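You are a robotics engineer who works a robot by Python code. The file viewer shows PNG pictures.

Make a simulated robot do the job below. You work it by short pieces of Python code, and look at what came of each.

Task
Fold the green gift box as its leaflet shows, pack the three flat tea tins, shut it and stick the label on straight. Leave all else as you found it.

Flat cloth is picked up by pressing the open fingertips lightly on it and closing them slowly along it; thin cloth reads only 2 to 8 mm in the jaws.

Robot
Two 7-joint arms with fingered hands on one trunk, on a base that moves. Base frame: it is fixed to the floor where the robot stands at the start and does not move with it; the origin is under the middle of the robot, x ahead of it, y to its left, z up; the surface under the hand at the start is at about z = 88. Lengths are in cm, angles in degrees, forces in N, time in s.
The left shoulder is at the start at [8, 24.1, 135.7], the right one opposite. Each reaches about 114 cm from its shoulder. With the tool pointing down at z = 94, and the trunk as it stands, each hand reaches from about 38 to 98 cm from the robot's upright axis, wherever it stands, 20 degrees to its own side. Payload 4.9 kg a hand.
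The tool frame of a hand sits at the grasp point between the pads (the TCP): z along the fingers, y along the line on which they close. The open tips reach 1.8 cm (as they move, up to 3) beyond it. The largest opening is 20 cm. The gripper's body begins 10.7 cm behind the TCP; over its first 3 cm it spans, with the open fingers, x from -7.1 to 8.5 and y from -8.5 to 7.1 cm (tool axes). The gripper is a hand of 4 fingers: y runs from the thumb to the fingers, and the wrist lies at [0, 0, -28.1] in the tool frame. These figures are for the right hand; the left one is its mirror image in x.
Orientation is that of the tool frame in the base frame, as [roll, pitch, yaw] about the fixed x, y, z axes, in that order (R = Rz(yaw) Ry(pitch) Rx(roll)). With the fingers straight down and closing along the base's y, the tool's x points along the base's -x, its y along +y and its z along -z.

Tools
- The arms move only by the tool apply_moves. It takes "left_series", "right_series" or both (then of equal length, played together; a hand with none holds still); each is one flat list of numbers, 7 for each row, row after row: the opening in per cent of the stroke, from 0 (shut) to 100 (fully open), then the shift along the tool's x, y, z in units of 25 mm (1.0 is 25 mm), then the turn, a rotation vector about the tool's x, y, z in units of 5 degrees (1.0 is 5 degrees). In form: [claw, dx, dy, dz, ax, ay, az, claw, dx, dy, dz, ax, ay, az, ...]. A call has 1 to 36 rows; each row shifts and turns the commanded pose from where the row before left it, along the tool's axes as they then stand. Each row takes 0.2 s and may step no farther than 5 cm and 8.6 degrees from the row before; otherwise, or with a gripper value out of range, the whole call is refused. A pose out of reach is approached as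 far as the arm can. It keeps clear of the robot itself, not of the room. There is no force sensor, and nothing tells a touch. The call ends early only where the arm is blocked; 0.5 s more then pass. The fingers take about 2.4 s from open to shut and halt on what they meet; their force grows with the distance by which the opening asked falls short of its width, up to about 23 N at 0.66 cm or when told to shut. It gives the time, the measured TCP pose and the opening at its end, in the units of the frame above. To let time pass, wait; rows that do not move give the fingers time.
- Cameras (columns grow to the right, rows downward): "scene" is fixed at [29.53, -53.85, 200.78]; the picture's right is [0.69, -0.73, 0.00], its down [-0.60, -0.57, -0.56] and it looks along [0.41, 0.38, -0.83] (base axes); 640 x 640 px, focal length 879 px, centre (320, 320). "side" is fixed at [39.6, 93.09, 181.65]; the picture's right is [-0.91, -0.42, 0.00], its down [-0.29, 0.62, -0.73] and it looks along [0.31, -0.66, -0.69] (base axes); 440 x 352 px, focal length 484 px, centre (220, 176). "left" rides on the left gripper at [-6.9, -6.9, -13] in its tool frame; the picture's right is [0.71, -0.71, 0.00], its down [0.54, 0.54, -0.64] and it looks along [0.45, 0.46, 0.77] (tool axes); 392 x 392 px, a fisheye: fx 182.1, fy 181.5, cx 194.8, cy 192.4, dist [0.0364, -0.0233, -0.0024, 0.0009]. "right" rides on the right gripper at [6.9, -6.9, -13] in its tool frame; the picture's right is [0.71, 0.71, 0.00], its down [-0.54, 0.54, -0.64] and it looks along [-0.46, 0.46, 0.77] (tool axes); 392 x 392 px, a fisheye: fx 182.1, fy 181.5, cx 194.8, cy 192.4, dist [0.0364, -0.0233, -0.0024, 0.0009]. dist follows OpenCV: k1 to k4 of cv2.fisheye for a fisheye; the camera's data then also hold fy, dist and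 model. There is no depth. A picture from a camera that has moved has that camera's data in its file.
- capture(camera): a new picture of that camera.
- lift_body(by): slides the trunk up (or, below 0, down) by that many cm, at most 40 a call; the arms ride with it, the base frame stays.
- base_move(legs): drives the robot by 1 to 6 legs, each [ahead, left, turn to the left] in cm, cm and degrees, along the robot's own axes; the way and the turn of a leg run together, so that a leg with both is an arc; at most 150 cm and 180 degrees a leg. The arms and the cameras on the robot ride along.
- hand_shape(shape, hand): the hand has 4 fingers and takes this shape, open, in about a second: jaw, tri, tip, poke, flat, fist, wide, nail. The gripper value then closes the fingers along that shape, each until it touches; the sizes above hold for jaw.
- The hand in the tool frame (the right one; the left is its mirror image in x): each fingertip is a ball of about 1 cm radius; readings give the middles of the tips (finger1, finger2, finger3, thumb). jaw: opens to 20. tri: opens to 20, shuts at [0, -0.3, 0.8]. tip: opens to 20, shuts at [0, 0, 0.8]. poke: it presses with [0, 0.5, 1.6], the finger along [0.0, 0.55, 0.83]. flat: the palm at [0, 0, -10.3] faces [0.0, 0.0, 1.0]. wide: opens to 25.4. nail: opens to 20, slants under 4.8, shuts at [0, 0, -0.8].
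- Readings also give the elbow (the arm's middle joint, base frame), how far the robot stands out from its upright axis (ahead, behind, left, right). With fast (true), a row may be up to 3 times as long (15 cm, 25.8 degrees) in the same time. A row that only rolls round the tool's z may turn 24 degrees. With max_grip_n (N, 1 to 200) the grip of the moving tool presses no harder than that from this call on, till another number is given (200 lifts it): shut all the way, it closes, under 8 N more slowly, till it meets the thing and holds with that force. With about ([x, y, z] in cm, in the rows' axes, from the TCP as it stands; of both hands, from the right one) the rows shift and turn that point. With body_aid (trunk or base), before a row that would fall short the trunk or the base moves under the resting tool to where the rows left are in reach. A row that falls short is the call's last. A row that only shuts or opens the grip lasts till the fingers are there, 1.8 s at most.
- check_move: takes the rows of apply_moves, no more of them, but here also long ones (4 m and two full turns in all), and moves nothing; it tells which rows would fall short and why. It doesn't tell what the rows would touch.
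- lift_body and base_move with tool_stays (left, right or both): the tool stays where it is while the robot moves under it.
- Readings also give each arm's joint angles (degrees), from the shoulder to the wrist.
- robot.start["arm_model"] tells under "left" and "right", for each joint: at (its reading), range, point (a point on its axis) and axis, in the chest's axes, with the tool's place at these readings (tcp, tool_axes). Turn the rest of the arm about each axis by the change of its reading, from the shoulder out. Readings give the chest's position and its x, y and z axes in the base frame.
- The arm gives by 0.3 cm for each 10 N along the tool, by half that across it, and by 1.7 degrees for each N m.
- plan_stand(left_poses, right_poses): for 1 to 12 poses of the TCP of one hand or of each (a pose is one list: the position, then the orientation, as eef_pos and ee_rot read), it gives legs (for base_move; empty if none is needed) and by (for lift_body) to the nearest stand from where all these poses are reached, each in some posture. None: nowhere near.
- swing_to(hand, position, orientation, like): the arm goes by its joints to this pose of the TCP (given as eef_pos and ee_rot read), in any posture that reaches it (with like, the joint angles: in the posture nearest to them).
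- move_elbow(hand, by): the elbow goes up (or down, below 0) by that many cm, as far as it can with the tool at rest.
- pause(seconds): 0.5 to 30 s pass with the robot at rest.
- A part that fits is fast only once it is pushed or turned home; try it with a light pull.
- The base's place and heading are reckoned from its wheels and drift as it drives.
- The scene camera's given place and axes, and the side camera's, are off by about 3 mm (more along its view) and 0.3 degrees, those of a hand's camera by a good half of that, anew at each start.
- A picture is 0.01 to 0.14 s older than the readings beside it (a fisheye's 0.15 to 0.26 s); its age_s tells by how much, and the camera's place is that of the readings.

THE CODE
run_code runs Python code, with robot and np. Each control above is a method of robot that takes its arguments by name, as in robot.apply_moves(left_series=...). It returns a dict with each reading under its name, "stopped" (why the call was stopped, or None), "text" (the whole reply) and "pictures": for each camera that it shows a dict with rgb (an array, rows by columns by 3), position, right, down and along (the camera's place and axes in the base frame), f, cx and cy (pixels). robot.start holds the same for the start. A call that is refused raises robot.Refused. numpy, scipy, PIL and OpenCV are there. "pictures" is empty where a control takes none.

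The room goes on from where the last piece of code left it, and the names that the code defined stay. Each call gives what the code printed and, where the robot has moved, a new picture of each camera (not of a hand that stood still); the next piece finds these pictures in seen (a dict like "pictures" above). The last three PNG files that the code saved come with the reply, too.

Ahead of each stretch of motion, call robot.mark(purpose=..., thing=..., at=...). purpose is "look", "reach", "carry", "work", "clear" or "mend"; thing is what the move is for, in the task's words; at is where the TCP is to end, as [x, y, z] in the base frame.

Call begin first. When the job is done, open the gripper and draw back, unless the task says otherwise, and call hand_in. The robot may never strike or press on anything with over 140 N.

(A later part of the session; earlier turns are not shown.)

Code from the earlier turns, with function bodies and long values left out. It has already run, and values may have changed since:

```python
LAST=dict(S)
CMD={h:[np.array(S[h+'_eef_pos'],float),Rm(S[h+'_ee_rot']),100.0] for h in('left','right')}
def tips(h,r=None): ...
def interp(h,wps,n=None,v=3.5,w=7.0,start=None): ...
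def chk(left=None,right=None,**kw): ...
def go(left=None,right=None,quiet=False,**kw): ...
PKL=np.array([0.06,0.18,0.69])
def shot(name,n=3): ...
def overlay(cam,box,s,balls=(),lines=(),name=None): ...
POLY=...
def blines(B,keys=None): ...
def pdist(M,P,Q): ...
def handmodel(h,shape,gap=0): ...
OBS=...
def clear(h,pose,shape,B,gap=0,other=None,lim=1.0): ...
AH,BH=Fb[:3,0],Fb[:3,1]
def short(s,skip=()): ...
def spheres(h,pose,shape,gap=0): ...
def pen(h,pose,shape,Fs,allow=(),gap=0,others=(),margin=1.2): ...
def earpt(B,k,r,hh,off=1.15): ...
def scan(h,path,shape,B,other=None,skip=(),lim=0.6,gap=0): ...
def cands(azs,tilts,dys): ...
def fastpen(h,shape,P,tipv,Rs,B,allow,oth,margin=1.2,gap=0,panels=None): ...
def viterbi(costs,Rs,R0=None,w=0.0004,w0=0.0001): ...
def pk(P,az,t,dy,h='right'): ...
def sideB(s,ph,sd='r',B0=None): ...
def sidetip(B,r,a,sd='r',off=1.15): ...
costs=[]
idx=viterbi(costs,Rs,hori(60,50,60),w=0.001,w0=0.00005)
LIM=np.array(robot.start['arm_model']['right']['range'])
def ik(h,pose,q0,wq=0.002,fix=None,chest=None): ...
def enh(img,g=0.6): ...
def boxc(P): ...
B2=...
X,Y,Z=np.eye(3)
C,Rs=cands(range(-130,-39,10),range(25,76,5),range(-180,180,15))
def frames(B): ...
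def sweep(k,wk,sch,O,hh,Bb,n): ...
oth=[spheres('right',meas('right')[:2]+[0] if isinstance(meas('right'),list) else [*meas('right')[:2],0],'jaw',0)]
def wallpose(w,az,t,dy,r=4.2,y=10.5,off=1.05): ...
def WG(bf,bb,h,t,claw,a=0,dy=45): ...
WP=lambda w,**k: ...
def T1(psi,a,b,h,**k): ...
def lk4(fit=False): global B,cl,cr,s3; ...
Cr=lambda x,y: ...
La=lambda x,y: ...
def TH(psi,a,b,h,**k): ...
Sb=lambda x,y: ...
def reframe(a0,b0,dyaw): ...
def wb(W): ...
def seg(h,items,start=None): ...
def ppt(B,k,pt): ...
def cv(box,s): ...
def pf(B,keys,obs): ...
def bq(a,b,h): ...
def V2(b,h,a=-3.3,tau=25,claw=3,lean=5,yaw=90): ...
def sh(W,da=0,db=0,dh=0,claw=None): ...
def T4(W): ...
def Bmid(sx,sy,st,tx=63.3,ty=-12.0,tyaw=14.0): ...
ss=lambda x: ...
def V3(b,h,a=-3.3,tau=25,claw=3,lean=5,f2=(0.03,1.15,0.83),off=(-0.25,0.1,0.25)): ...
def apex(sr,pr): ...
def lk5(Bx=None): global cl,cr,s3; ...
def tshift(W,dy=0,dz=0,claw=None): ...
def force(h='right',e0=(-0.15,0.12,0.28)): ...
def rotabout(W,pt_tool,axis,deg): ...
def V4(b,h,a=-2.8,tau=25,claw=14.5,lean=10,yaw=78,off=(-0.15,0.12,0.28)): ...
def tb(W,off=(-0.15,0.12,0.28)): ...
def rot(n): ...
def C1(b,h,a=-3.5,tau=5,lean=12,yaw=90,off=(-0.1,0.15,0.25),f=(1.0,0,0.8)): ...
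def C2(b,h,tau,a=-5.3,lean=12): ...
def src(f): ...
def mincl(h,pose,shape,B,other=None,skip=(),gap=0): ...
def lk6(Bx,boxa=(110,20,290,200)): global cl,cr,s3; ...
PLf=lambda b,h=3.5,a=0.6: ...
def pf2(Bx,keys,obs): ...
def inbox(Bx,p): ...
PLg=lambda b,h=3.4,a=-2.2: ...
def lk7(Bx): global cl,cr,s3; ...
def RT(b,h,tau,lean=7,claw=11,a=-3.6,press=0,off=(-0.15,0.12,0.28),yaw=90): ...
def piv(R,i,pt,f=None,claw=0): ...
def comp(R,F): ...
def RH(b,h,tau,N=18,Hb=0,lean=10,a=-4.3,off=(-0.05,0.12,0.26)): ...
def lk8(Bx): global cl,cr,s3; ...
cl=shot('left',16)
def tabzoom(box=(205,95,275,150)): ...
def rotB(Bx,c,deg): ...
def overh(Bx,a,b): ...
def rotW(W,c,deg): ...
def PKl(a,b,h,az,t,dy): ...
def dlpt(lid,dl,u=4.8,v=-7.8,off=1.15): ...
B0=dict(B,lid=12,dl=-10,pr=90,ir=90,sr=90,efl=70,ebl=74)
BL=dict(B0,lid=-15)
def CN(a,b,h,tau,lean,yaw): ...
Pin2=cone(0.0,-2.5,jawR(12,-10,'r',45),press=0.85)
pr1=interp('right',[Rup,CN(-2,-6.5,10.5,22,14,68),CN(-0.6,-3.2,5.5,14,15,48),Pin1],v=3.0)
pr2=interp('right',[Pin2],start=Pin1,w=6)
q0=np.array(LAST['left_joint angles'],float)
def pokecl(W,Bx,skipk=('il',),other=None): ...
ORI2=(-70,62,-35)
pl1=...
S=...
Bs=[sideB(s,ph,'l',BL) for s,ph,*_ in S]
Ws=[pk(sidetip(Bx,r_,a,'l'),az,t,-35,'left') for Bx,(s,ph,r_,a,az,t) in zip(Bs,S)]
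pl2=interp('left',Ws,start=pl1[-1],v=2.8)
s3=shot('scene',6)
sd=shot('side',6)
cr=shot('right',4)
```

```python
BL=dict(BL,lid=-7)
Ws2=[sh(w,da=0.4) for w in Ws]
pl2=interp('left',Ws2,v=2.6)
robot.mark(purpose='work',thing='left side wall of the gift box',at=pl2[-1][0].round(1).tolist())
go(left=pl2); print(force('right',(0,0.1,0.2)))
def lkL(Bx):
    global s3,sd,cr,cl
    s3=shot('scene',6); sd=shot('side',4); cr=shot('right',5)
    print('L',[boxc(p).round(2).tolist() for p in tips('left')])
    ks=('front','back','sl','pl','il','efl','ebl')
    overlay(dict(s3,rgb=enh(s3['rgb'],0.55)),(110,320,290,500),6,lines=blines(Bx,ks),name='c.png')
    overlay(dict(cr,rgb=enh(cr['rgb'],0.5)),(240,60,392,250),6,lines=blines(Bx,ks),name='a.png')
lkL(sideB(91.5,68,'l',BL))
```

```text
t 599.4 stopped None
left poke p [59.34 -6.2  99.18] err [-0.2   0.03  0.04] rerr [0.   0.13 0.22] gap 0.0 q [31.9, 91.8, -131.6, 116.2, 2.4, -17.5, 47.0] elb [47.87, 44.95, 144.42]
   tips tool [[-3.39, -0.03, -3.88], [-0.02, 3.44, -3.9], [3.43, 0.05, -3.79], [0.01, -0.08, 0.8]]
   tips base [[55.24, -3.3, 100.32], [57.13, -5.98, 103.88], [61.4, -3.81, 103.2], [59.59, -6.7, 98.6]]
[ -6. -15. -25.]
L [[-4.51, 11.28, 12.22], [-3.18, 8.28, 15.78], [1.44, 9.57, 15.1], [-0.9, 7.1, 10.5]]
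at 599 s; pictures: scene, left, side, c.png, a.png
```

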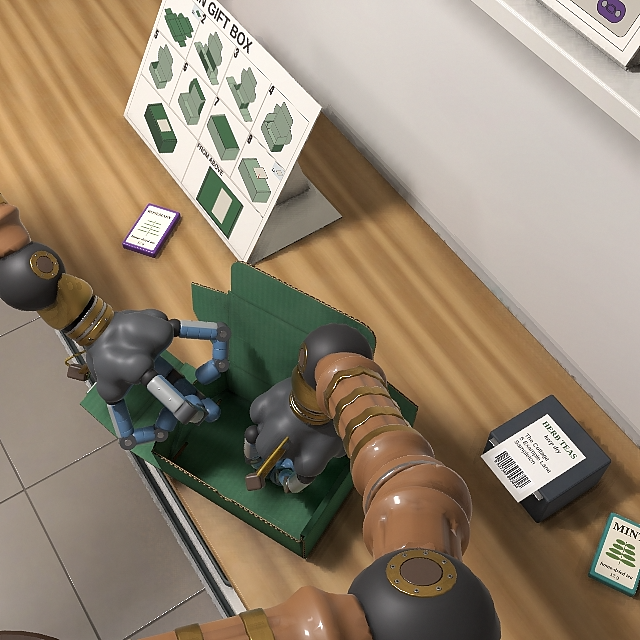

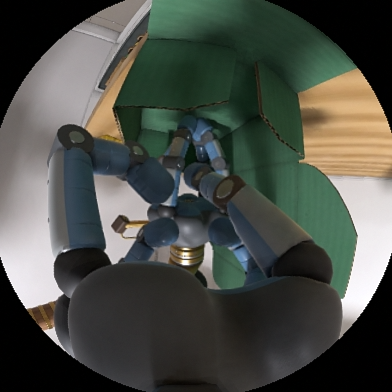

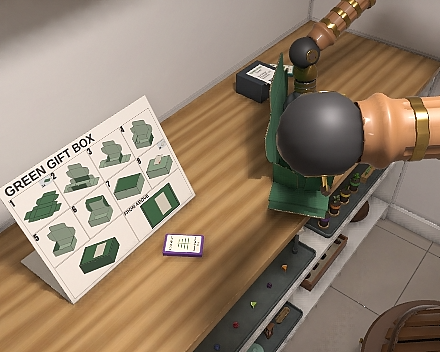

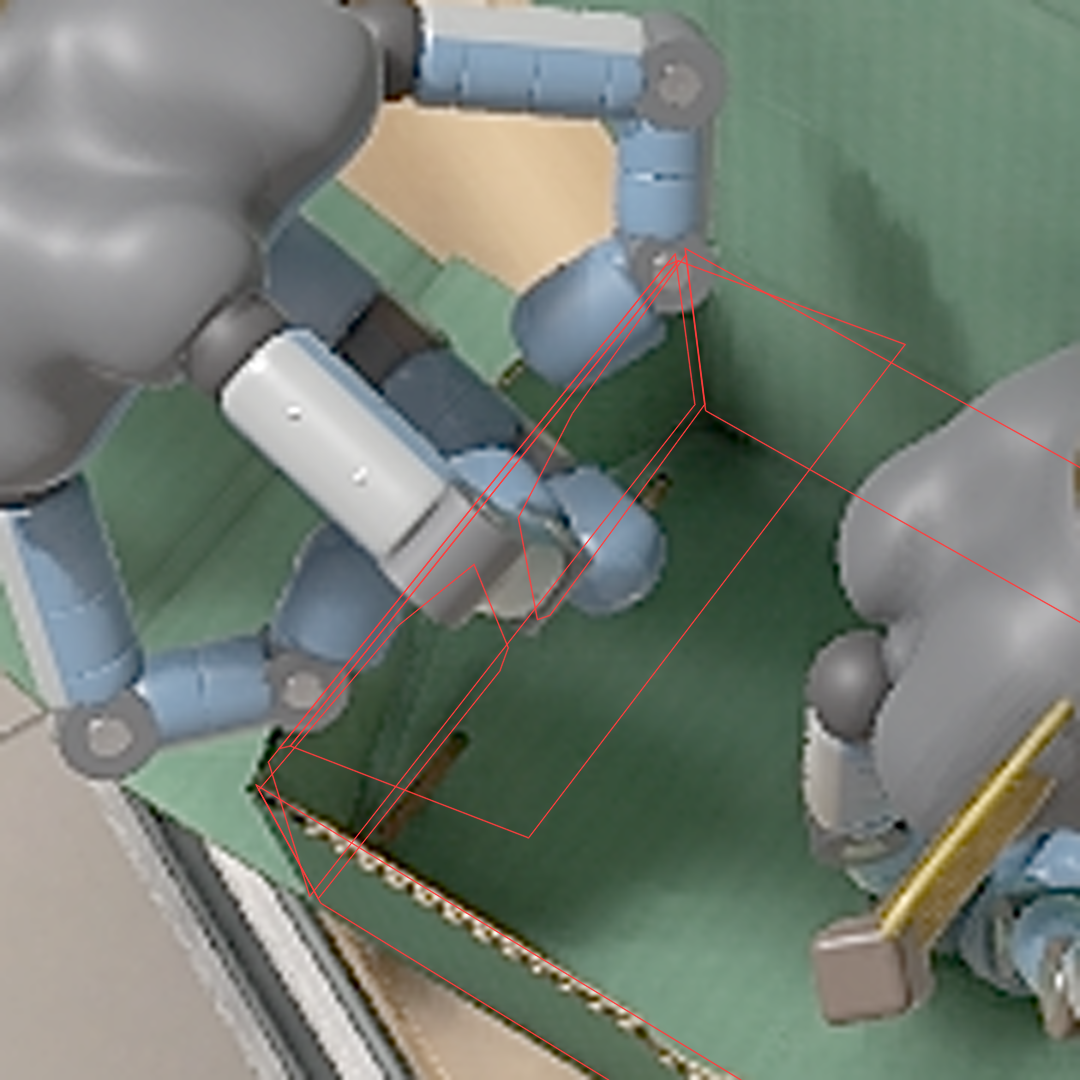

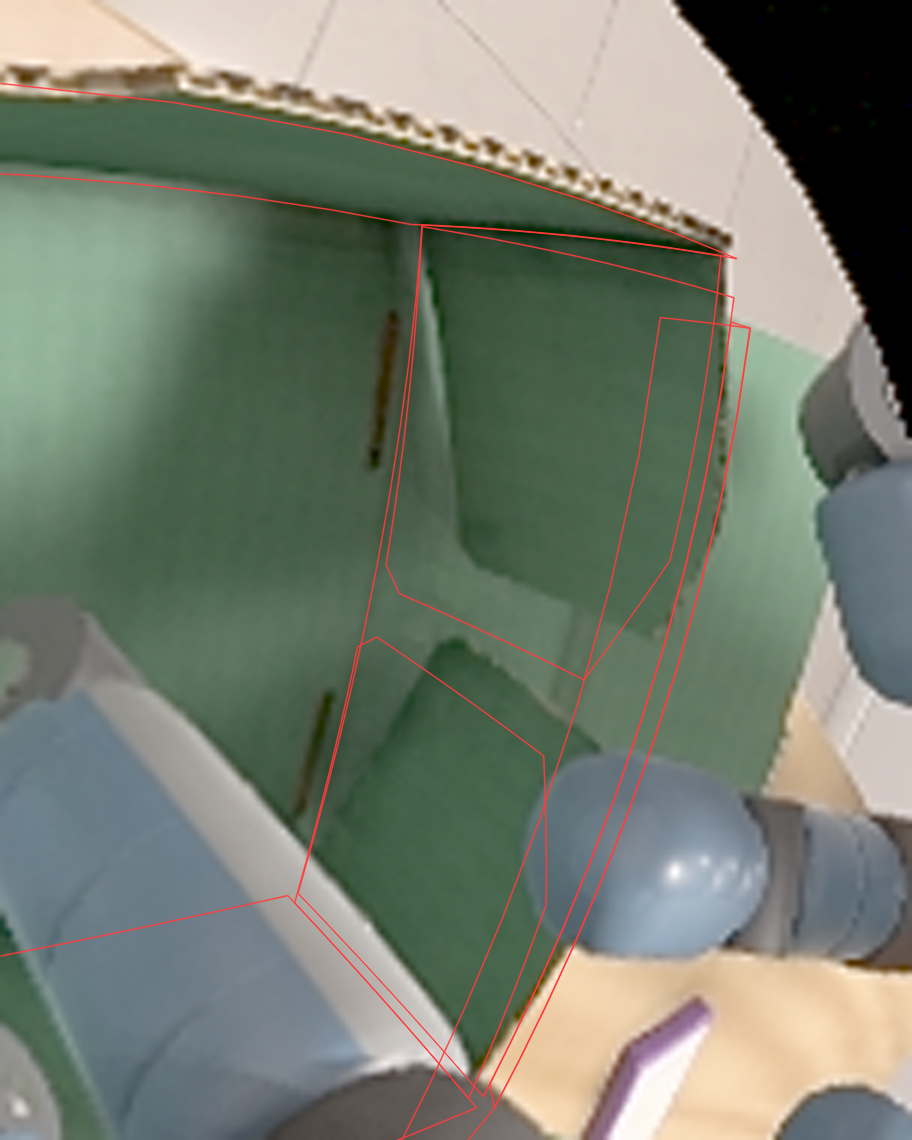

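```python
cl=shot('left',5)
Bt=dict(BL,sl=3,pl=5,il=5)
ks=('front','back','sl','pl','il','efl','ebl')
overlay(dict(s3,rgb=enh(s3['rgb'],0.55)),(60,320,240,500),6,lines=blines(Bt,ks),name='c.png')
overlay(dict(sd,rgb=enh(sd['rgb'],0.55)),(250,160,350,240),11,lines=blines(Bt,ks),name='b.png')
overlay(dict(cl,rgb=enh(cl['rgb'],0.5)),(80,0,370,220),4,lines=blines(Bt,ks),name='a.png')
print(POLY['efl'])
```

```text
[(0, np.float64(0.3)), (6.75, np.float64(0.3)), (7.2, np.float64(0.8)), (7.2, np.float64(5.6)), (4.8, np.float64(6.78)), (0, np.float64(7.05))]
at 599 s; pictures: c.png, b.png, a.png
```

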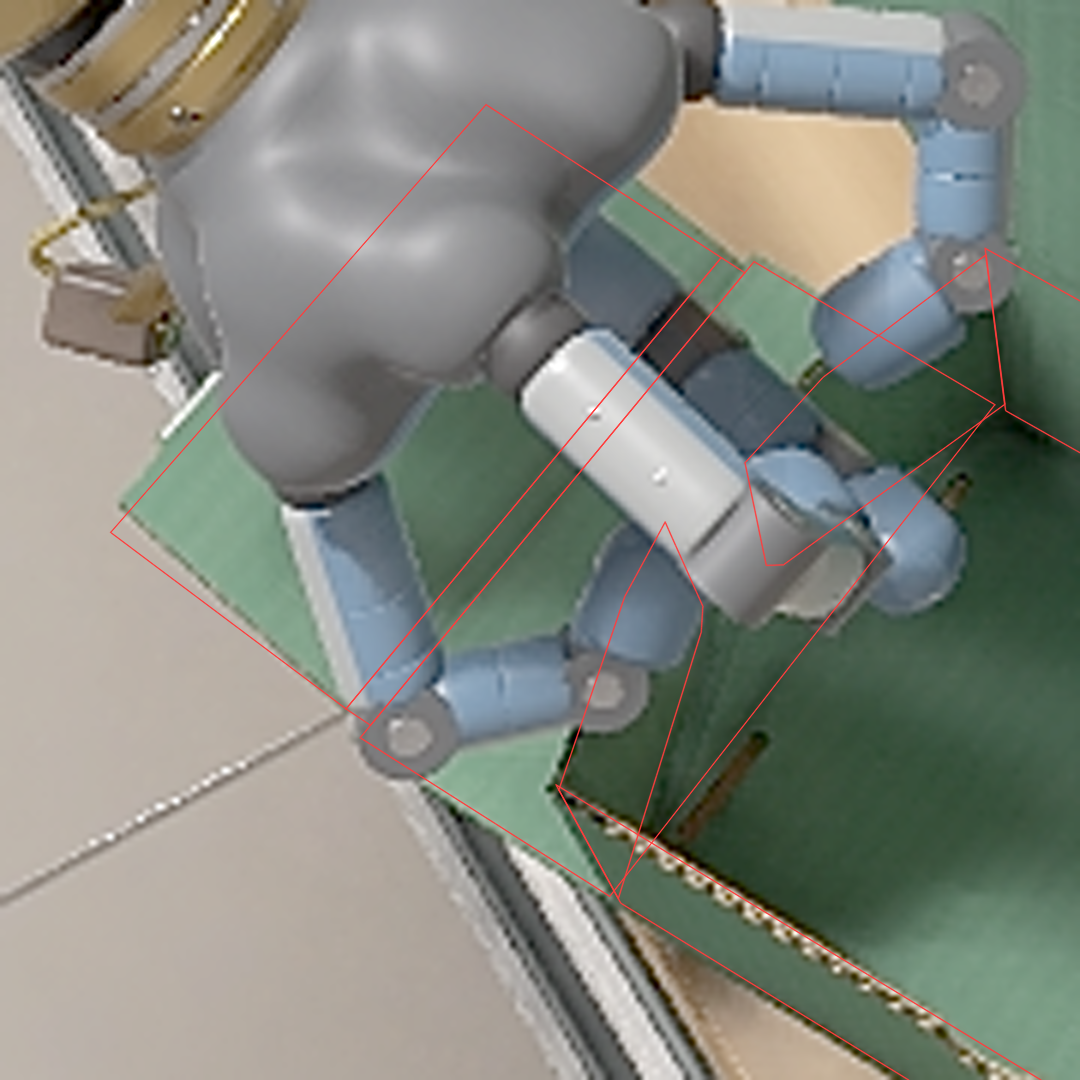

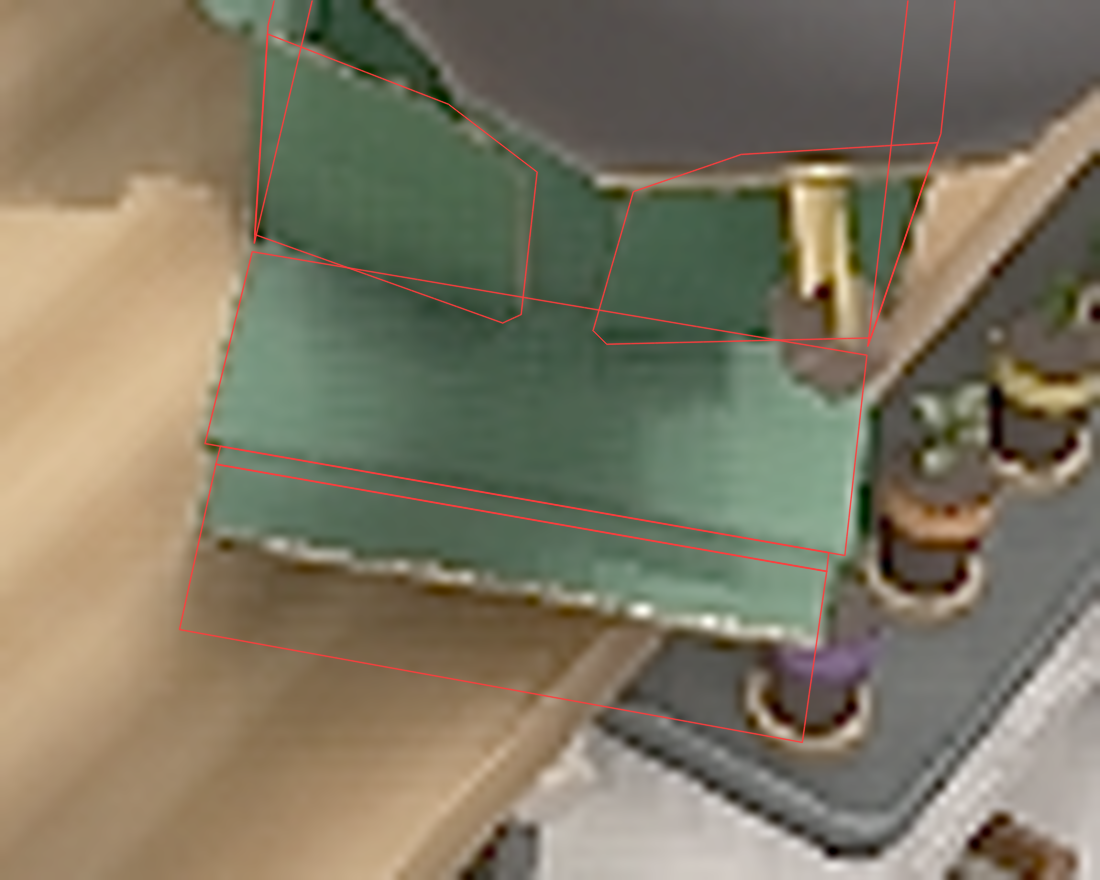

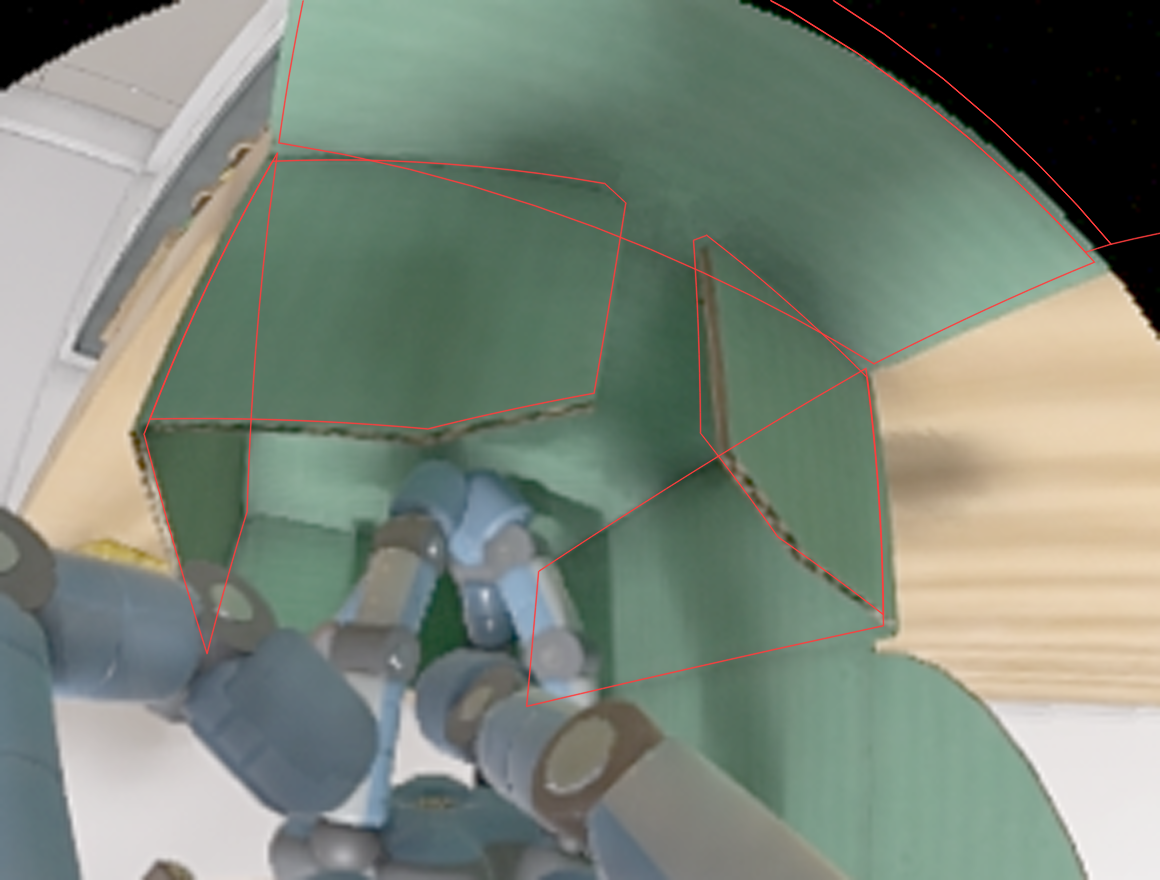

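```python
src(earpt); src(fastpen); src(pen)
cs=cv((60,320,240,500),6); cb=cv((250,160,350,240),11)
Bq=pf2(dict(BL,sl=2,pl=12,il=12),['sl','pl','il'],[(s3,'il',(7.08,7.1),'F',cs(120,505)),(sd,'il',(7.08,7.1),'F',cb(822,640)),(sd,'il',(7.08,7.1),'B',cb(203,535)),(s3,'sl',(7.28,7.68),'B',cs(757,258)),(sd,'sl',(7.28,7.68),'F',cb(845,555))])
BL=dict(BL,sl=2,pl=12,il=13,ebl=72)
print([boxc(earpt(dict(BL,efl=e),'efl',5.3,4.8,1.15)).round(1) for e in (70,90,120,148)])
print([boxc(earpt(dict(BL,ebl=e),'ebl',5.3,4.8,1.15)).round(1) for e in (72,90,120,148)])
```

```text
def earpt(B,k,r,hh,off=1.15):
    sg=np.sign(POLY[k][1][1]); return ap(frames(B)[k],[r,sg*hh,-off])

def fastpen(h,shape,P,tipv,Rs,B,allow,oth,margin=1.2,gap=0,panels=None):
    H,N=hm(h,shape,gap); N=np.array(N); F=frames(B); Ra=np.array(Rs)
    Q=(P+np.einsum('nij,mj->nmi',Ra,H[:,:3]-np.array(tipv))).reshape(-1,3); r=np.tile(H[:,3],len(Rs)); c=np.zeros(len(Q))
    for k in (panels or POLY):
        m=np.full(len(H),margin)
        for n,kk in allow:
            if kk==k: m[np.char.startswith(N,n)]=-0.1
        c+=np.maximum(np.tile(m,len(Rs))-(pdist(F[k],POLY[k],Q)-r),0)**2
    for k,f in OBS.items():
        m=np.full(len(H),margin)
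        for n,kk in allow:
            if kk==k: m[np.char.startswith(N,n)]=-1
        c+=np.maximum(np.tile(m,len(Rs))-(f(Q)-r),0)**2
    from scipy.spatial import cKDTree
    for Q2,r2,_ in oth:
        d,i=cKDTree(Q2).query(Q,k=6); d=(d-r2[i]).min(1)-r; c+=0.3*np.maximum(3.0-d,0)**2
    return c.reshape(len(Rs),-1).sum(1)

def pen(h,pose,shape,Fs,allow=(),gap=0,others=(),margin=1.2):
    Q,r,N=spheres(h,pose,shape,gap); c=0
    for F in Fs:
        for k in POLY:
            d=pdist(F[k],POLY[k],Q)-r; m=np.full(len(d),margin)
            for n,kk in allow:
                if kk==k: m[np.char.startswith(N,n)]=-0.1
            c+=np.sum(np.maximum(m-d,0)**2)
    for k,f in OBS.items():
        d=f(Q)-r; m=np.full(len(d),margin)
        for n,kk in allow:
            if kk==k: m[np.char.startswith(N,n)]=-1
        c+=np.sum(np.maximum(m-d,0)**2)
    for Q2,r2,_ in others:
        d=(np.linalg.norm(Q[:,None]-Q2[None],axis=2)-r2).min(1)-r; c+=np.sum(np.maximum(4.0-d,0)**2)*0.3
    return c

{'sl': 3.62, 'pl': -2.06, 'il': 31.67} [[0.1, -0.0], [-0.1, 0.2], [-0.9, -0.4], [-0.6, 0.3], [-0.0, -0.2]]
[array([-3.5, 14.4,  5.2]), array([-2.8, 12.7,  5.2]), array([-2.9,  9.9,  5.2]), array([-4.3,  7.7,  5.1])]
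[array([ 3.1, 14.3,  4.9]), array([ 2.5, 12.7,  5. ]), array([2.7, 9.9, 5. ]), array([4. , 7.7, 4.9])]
at 599 s; pictures: none, as the robot has not moved
```

```python
BL=dict(BL,sl=3,pl=10,il=18)
WRa=[np.array(LAST['right_eef_pos']),CMD['right'][1],0]; oth=[spheres('right',WRa,'jaw',0)]
C,Rs=cands(range(-130,-19,15),(25,35,45,55,65),range(-100,61,20))
stp=[(bq(-3.4,15.6,9.3),BL,None),(bq(-3.6,15.3,5.6),BL,None)]
stp+=[(earpt(dict(BL,efl=e),'efl',5.3,5.1,1.15),dict(BL,efl=e),'efl') for e in (72,95,120,148)]
B2=dict(BL,efl=90)
stp+=[(bq(-1.5,9.0,9.3),B2,None),(bq(2.8,15.4,9.3),B2,None),(bq(3.1,15.2,5.5),B2,None)]
stp+=[(earpt(dict(B2,ebl=e),'ebl',5.3,5.1,1.15),dict(B2,ebl=e),'ebl') for e in (74,95,120,148)]
costs=[fastpen('left','poke',P,PKL,Rs,Bx,[('th_tip',k)] if k else [],oth,margin=1.0) for P,Bx,k in stp]
idx=viterbi(costs,Rs,R0=CMD['left'][1],w=0.0008,w0=0.0008)
WE=[]
for (P,Bx,k),i,c in zip(stp,idx,costs):
    W=[P-Rs[i]@PKL,Rs[i],100]; WE.append(W); print(boxc(P).round(1),C[i],round(c[i],2),short(clear('left',W,'poke',Bx,other=('right',WRa,'jaw',0),lim=0.6),('th_tip/'+(k or 'zz'),)))
```

```text
Traceback (most recent call last):
  File "code362", line 2, in <module>
    WRa=[np.array(LAST['right_eef_pos']),CMD['right'][1],0]; oth=[spheres('right',WRa,'jaw',0)]
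                                                                  ~~~~~~~^^^^^^^^^^^^^^^^^^^^^
  File "code56", line 8, in spheres
    H,N=hm(h,shape,gap); return pose[0]+H[:,:3]@pose[1].T,H[:,3],N
        ~~^^^^^^^^^^^^^
TypeError: 'tuple' object is not callable
at 599 s; pictures: none, as the robot has not moved
```

```python
import functools
hm=functools.lru_cache(None)(lambda h,shape,gap=0: handmodel(h,shape,gap))
WRa=[np.array(LAST['right_eef_pos']),CMD['right'][1],0]; oth=[spheres('right',WRa,'jaw',0)]
C,Rs=cands(range(-130,-19,15),(25,35,45,55,65),range(-100,61,20))
stp=[(bq(-3.4,15.6,9.3),BL,None),(bq(-3.6,15.3,5.6),BL,None)]
stp+=[(earpt(dict(BL,efl=e),'efl',5.3,5.1,1.15),dict(BL,efl=e),'efl') for e in (72,95,120,148)]
B2=dict(BL,efl=90)
stp+=[(bq(-1.5,9.0,9.3),B2,None),(bq(2.8,15.4,9.3),B2,None),(bq(3.1,15.2,5.5),B2,None)]
stp+=[(earpt(dict(B2,ebl=e),'ebl',5.3,5.1,1.15),dict(B2,ebl=e),'ebl') for e in (74,95,120,148)]
costs=[fastpen('left','poke',P,PKL,Rs,Bx,[('th_tip',k)] if k else [],oth,margin=1.0) for P,Bx,k in stp]
idx=viterbi(costs,Rs,R0=CMD['left'][1],w=0.0008,w0=0.0008)
WE=[]
for (P,Bx,k),i,c in zip(stp,idx,costs):
    W=[P-Rs[i]@PKL,Rs[i],100]; WE.append(W); print(boxc(P).round(1),C[i],round(c[i],2),short(clear('left',W,'poke',Bx,other=('right',WRa,'jaw',0),lim=0.6),('th_tip/'+(k or 'zz'),)))
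```

```text
[-3.4 15.6  9.3] (-85, 45, -40) 0.0 
[-3.6 15.3  5.6] (-100, 45, -40) 0.02 
[-3.4 14.3  5.5] (-100, 45, -40) 0.0 
[-2.7 12.2  5.5] (-100, 45, -40) 0.0 
[-2.9  9.9  5.5] (-100, 45, -40) 0.0 
[-4.3  7.7  5.4] (-100, 45, -40) 0.04 
[-1.5  9.   9.3] (-100, 35, -40) 0.0 
[ 2.8 15.4  9.3] (-85, 35, -60) 0.0 
[ 3.1 15.2  5.5] (-70, 25, -80) 0.02 
[ 3.1 14.1  5.2] (-70, 25, -80) 0.0 
[ 2.5 12.2  5.3] (-70, 25, -80) 0.11 
[2.7 9.9 5.3] (-70, 35, -80) 0.0 
[4.1 7.7 5.2] (-70, 45, -80) 0.1
at 599 s; pictures: none, as the robot has not moved
```

```python
pa_=interp('left',[[bq(-2.2,11.5,10.3)-Rs[idx[0]]@PKL,Rs[idx[0]],100]]+WE[0:6],v=2.8)
pb_=interp('left',[sh(WE[5],da=0.8,dh=2.2)]+WE[6:9],start=pa_[-1],v=3.2)
print(len(pa_),len(pb_)); r=chk(left=pa_+pb_)
robot.mark(purpose='mend',thing='front left ear of the gift box (crease it further in)',at=pa_[-1][0].round(1).tolist())
go(left=pa_+[pa_[-1]]+pb_); print(force('right',(0,0.1,0.2)))
lkL(dict(BL,efl=88))
```

```text
11 9
every row is in reach
left fingertips at the last pose, as now bent (base frame): [[58.8, 6.1, 96.4], [58.3, 1.6, 98.0], [63.0, 1.5, 99.1], [61.9, 2.2, 93.5]]
t 605.0 stopped None
left poke p [61.74  2.2  94.32] err [-0.14 -0.24  0.13] rerr [ 0.04  0.25 -0.16] gap 0.0 q [16.5, 106.3, -146.1, 112.0, 35.7, -16.1, -3.2] elb [50.67, 34.22, 154.8]
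   tips tool [[-3.39, -0.03, -3.88], [-0.02, 3.44, -3.9], [3.43, 0.05, -3.79], [0.01, -0.08, 0.8]]
   tips base [[58.86, 5.91, 96.44], [58.27, 1.41, 98.11], [62.99, 1.22, 99.18], [61.98, 1.96, 93.59]]
[ -5. -13. -24.]
L [[0.85, 19.6, 8.34], [-0.61, 15.3, 10.01], [3.98, 14.2, 11.08], [3.14, 15.11, 5.49]]
at 605 s; pictures: scene, left, side, c.png, a.png
```

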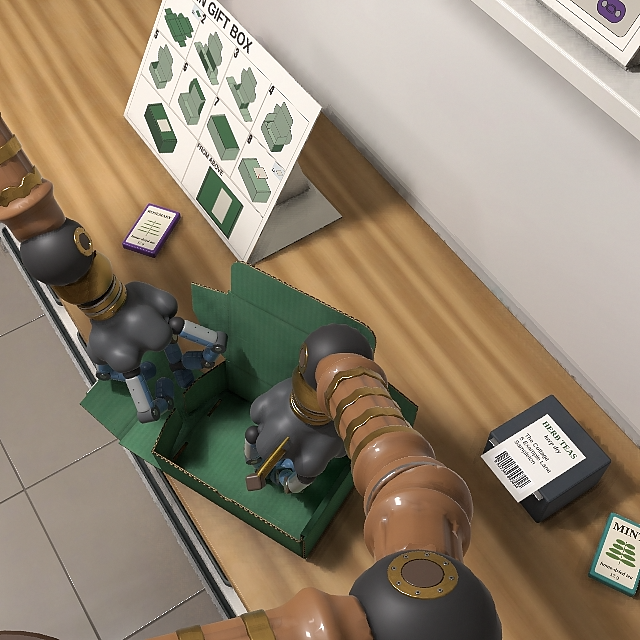

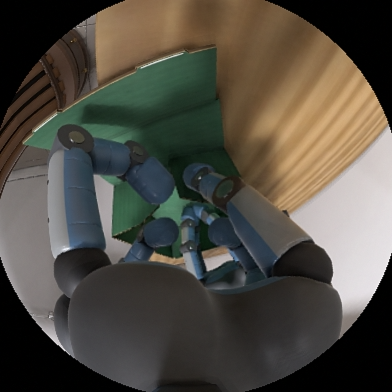

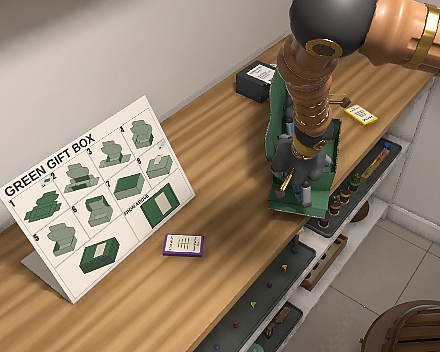

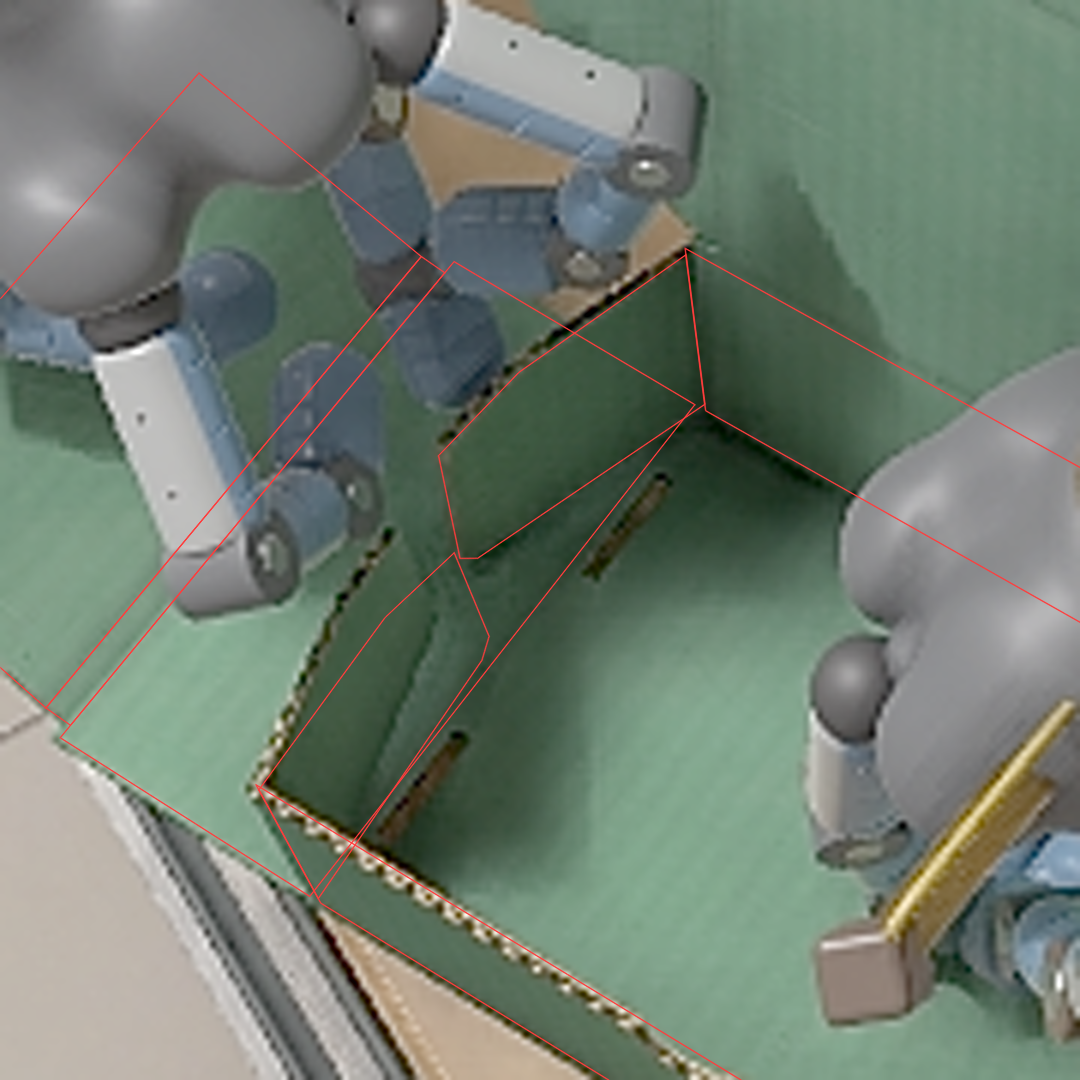

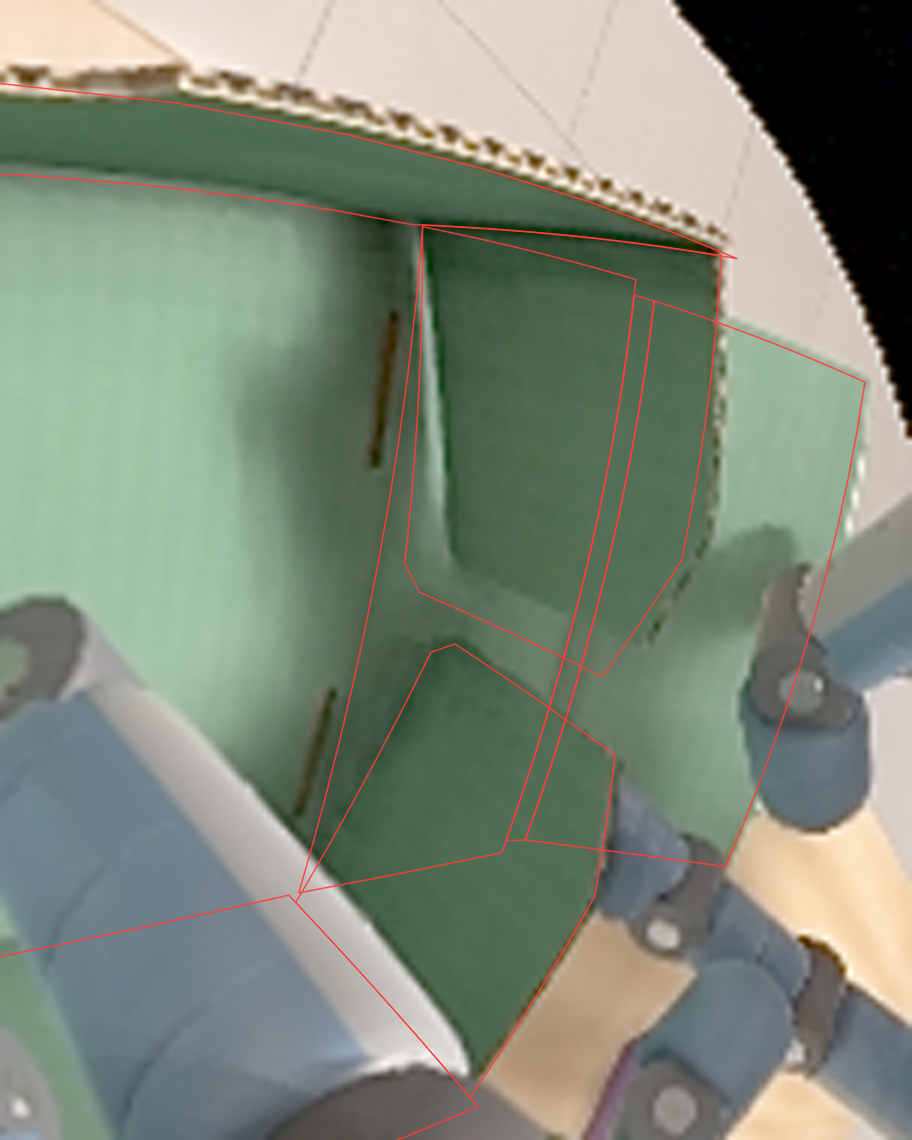

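```python
def EW(k,e,o,off=1.15,r=5.3): return pk(earpt(dict(BL,**{k:e}),k,r,5.1,off),*o,'left')
oB=[(-70,25,-80),(-70,28,-80),(-70,35,-80),(-70,45,-80)]
fw=[EW('ebl',e,o) for e,o in zip((74,95,122,151),oB)]
pa_=interp('left',fw,v=2.0)
bk=[EW('ebl',125,oB[3]),EW('ebl',105,(-72,43,-78)),EW('ebl',96,(-74,41,-76)),EW('ebl',89,(-76,40,-74)),EW('ebl',82,(-78,40,-72)),EW('ebl',74,(-80,40,-70))]
for w,e in zip(bk,(125,105,96,89,85,85)): print(short(clear('left',w,'poke',dict(BL,ebl=e,efl=75),other=('right',WRa,'jaw',0),lim=0.5),('th_tip/ebl',)))
path=pa_+[pa_[-1]]*2+seg('left',[(bk[0],2)]+[(w,1) for w in bk[1:]],start=pa_[-1])
r=chk(left=path)
robot.mark(purpose='mend',thing='back left ear of the gift box (crease it further in)',at=pa_[-1][0].round(1).tolist())
go(left=path)
lkL(dict(BL,efl=75,ebl=88))
```

```text
f1/il:0.3
f1/il:-0.1
every row is in reach
left fingertips at the last pose, as now bent (base frame): [[59.0, 5.7, 94.8], [58.3, 1.9, 97.6], [63.0, 1.9, 98.8], [62.1, 1.1, 93.2]]
t 608.4 stopped None
left poke p [61.84  1.47 93.81] err [-0.2  -0.04  0.01] rerr [0.06 0.16 0.25] gap 0.0 q [33.2, 92.9, -136.3, 110.2, 21.0, -11.2, -7.1] elb [47.3, 46.08, 145.01]
   tips tool [[-3.39, -0.03, -3.88], [-0.02, 3.44, -3.9], [3.43, 0.05, -3.79], [0.01, -0.08, 0.8]]
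   tips base [[58.98, 5.65, 94.74], [58.24, 1.78, 97.55], [62.92, 1.84, 98.79], [62.1, 1.03, 93.18]]
L [[0.91, 19.33, 6.64], [-0.56, 15.68, 9.45], [4.03, 14.81, 10.69], [3.07, 14.19, 5.08]]
at 608 s; pictures: scene, left, side, c.png, a.png
```

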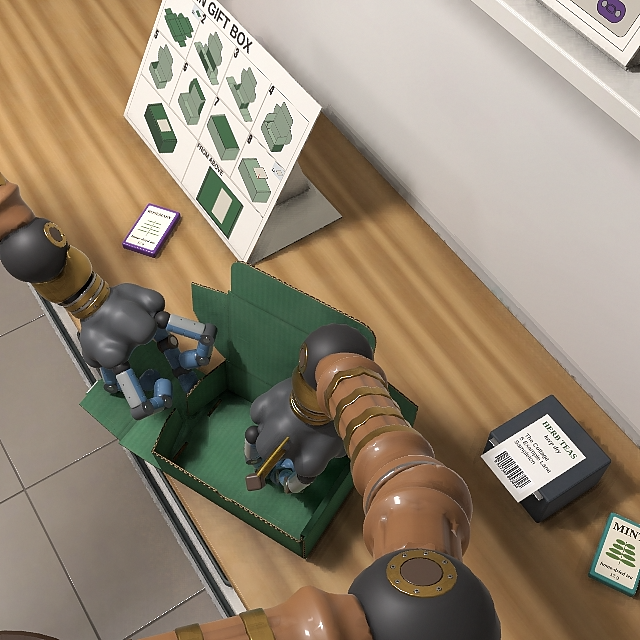

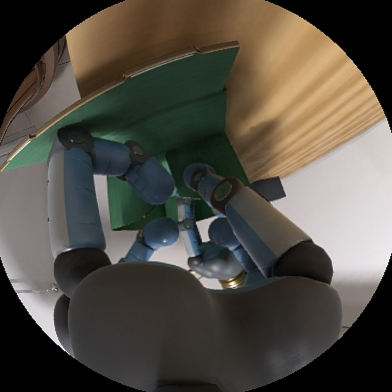

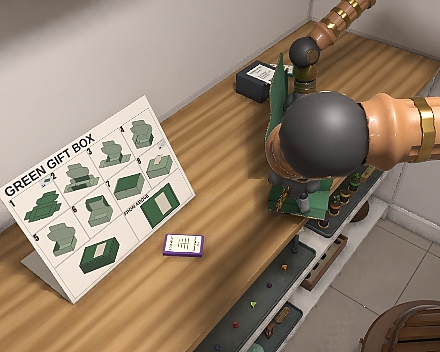

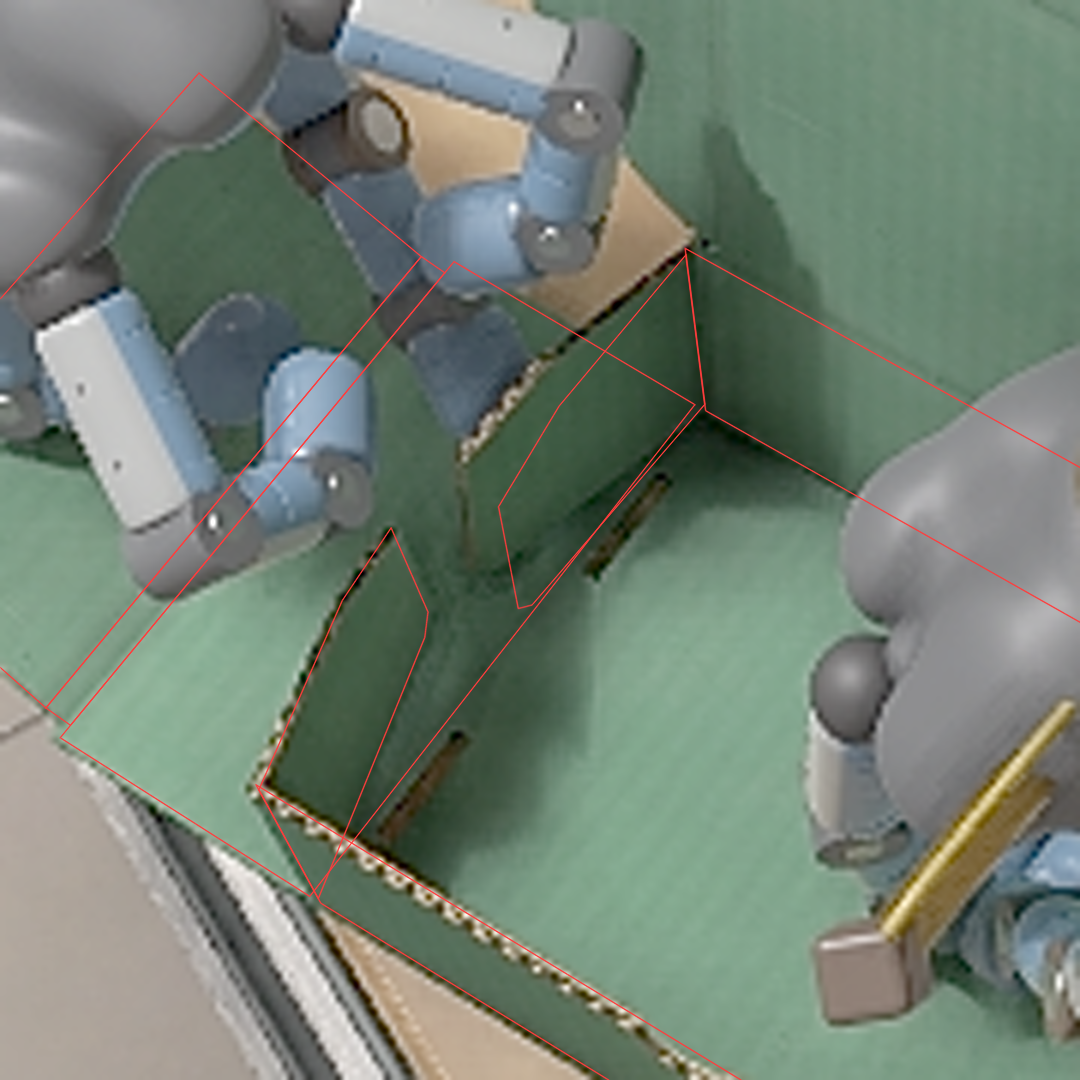

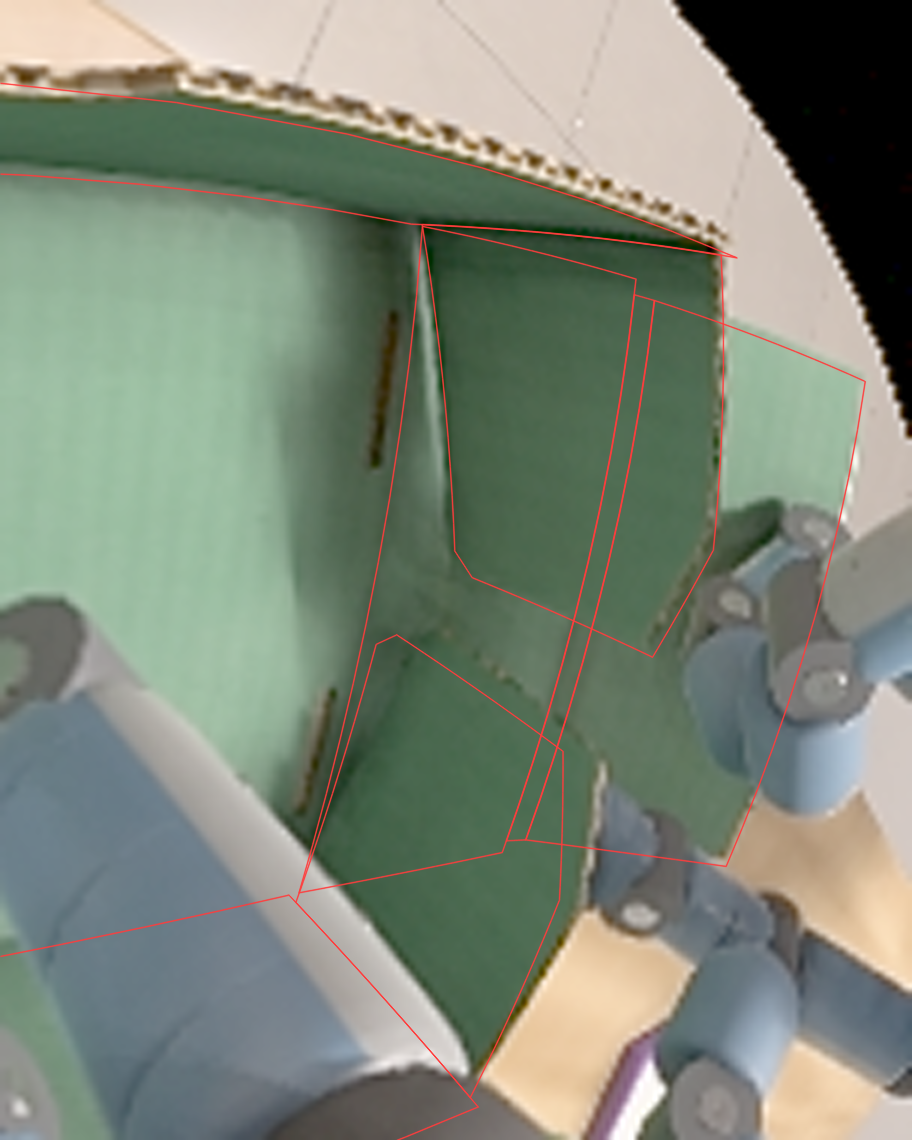

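```python
BL=dict(BL,efl=75,ebl=75,sl=3,pl=8,il=20)
def SL(s,ph=28): 
    e=float(np.interp(s,[28,40,60,90],[75,80,85,89])); return dict(BL,sl=s,pl=ph*0.3,il=ph*0.7,efl=e,ebl=e)
q0=np.array([79.0, 60.9, -141.4, 110.9, -24.3, -1.3, 27.7])
res=[]
for r_,a_ in ((6.8,-6.7),(9.3,-6.2),(10.3,-6.0)):
  for az in (-30,-40,-50,-60,-70):
    for t in (55,65,75,85,95):
      for dy in (-60,-45,-20,0,45):
        o=[pokecl(pk(sidetip(SL(s),r_,a,'l'),az,t,dy,'left'),SL(s),skipk=('il','pl','sl')) for s,a in ((3,a_),(15,a_+0.4),(30,a_+1.2))]
        m=min(x[0] for x in o)
        if m>0.0:
            W=pk(sidetip(SL(3),r_,-9.6,'l')-0.6*Z,az,t,dy,'left'); q,e=ik('left',W,q0)
            res.append((r_,az,t,dy,o,q.round(0).tolist(),round(float(e),2)))
print(len(res))
for x in sorted(res,key=lambda x:(x[-1]>0.1,-min(y[0] for y in x[4])))[:14]: print(x)
```

```text
59
(10.3, -70, 95, -20, [(0.6, ('il', 'f2_tip')), (0.5, ('il', 'f2_tip')), (0.5, ('il', 'f2'))], [103.0, 39.0, -145.0, 92.0, -12.0, 41.0, 11.0], 0.0)
(9.3, -70, 95, -20, [(0.8, ('il', 'f2_tip')), (0.6, ('il', 'f2')), (0.4, ('il', 'f2'))], [103.0, 38.0, -145.0, 91.0, -12.0, 41.0, 11.0], 0.0)
(6.8, -30, 55, 0, [(0.3, ('il', 'f3_tip')), (0.9, ('table', 'th_tip')), (0.3, ('il', 'f2_tip'))], [66.0, 47.0, -147.0, 123.0, -32.0, -67.0, 84.0], 0.01)
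(10.3, -70, 95, -60, [(0.2, ('il', 'f3_tip')), (0.8, ('il', 'f3')), (1.9, ('il', 'f3'))], [107.0, 37.0, -145.0, 92.0, -19.0, 42.0, -24.0], 0.0)
(10.3, -70, 95, -45, [(0.2, ('il', 'f3')), (1.2, ('il', 'f3')), (1.8, ('il', 'f2'))], [107.0, 37.0, -145.0, 92.0, -19.0, 42.0, -9.0], 0.0)
(9.3, -30, 95, -20, [(1.8, ('table', 'th_tip')), (2.1, ('il', 'f2_tip')), (1.3, ('il', 'f2_tip'))], [35.0, 36.0, -147.0, 86.0, 111.0, 105.0, -76.0], 6.24)
(10.3, -30, 95, -20, [(2.0, ('table', 'th_tip')), (2.0, ('il', 'f2_tip')), (1.1, ('il', 'f2_tip'))], [35.0, 37.0, -147.0, 87.0, 111.0, 107.0, -77.0], 6.74)
(9.3, -40, 95, -20, [(1.8, ('table', 'th_tip')), (1.9, ('il', 'f2_tip')), (1.0, ('il', 'f2'))], [94.0, 36.0, -147.0, 85.0, 22.0, 45.0, -22.0], 6.7)
(6.8, -30, 95, -20, [(1.1, ('table', 'th_tip')), (0.9, ('table', 'th_tip')), (1.6, ('table', 'th_tip'))], [36.0, 36.0, -147.0, 86.0, -71.0, -100.0, 104.0], 4.67)
(6.8, -40, 95, -20, [(1.1, ('table', 'th_tip')), (0.9, ('table', 'th_tip')), (1.5, ('il', 'f2_tip'))], [79.0, 32.0, -147.0, 78.0, 44.0, 57.0, -40.0], 6.17)
(6.8, -50, 95, -20, [(1.2, ('table', 'th_tip')), (0.9, ('table', 'th_tip')), (1.2, ('il', 'f2'))], [91.0, 37.0, -147.0, 87.0, 23.0, 41.0, -21.0], 4.09)
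(6.8, -30, 85, -20, [(0.8, ('il', 'f3')), (0.9, ('table', 'th_tip')), (1.3, ('il', 'f2_tip'))], [35.0, 44.0, -147.0, 102.0, -53.0, -98.0, 95.0], 4.76)
(6.8, -40, 85, -20, [(0.8, ('il', 'f3')), (0.9, ('table', 'th_tip')), (1.0, ('il', 'f2_tip'))], [83.0, 45.0, -147.0, 106.0, -89.0, -21.0, 102.0], 6.39)
(6.8, -60, 95, -20, [(1.1, ('table', 'f3')), (1.0, ('table', 'th_tip')), (0.8, ('il', 'f2'))], [94.0, 38.0, -147.0, 89.0, 11.0, 38.0, -11.0], 1.7)
at 608 s; pictures: none, as the robot has not moved
```

```python
OH=(-70,94,-20)
P0=sidetip(SL(3),9.4,-6.1,'l'); print(boxc(P0))
wp=[PKl(0,17.5,8.5,-78,45,-62),PKl(-8.0,21.5,8.0,-73,72,-36),pk(P0-4.2*AH+1.5*Z,-70,91,-22,'left'),pk(P0-3.2*AH-0.6*Z,*OH,'left'),pk(P0-0.5*Z,*OH,'left')]
pl1=interp('left',wp,v=3.2,w=7.5); print(len(pl1))
scan('left',pl1,'poke',SL(3),lim=0.5)
S=[(3,28,9.4,-6.1,-70,94),(15,29,9.4,-5.7,-70,94),(30,31,9.4,-5.0,-70,94),(42,31,9.6,-4.2,-71,92)]
Ws=[pk(sidetip(SL(s,ph),r_,a,'l'),az,t,-20,'left') for s,ph,r_,a,az,t in S]
for W,s in zip(Ws,S): print(s[:2],boxc(W[0]+W[1]@PKL).round(1),short(clear('left',W,'poke',SL(*s[:2]),lim=0.6),('th_tip/il',)))
pl2=interp('left',Ws,start=pl1[-1],v=1.4)
r=chk(left=pl1+pl2)
```

```text
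[-6.1  21.51  0.18]
15
0 [61.1  2.3 94.8] f1/il:0.3
11 [47.3  6.2 90.6] f3/il:-0.3 f3_tip/il:-0.3
14 [51.3  7.  87.5] th_tip/il:0.4
(3, 28) [-6.1 21.5  0.2] th_tip/pl:0.5
(15, 29) [-5.7 21.3  2.2] th_tip/pl:0.5 f2/il:0.5 f2_tip/il:0.6
(30, 31) [-5.  20.3  4.6] th_tip/pl:0.5 f2/il:0.6
(42, 31) [-4.2 19.3  6.5] 
every row is in reach
left fingertips at the last pose, as now bent (base frame): [[48.8, 6.9, 93.1], [50.5, 8.0, 97.5], [54.3, 10.1, 95.5], [53.9, 4.5, 94.5]]
at 608 s; pictures: scene, side
```

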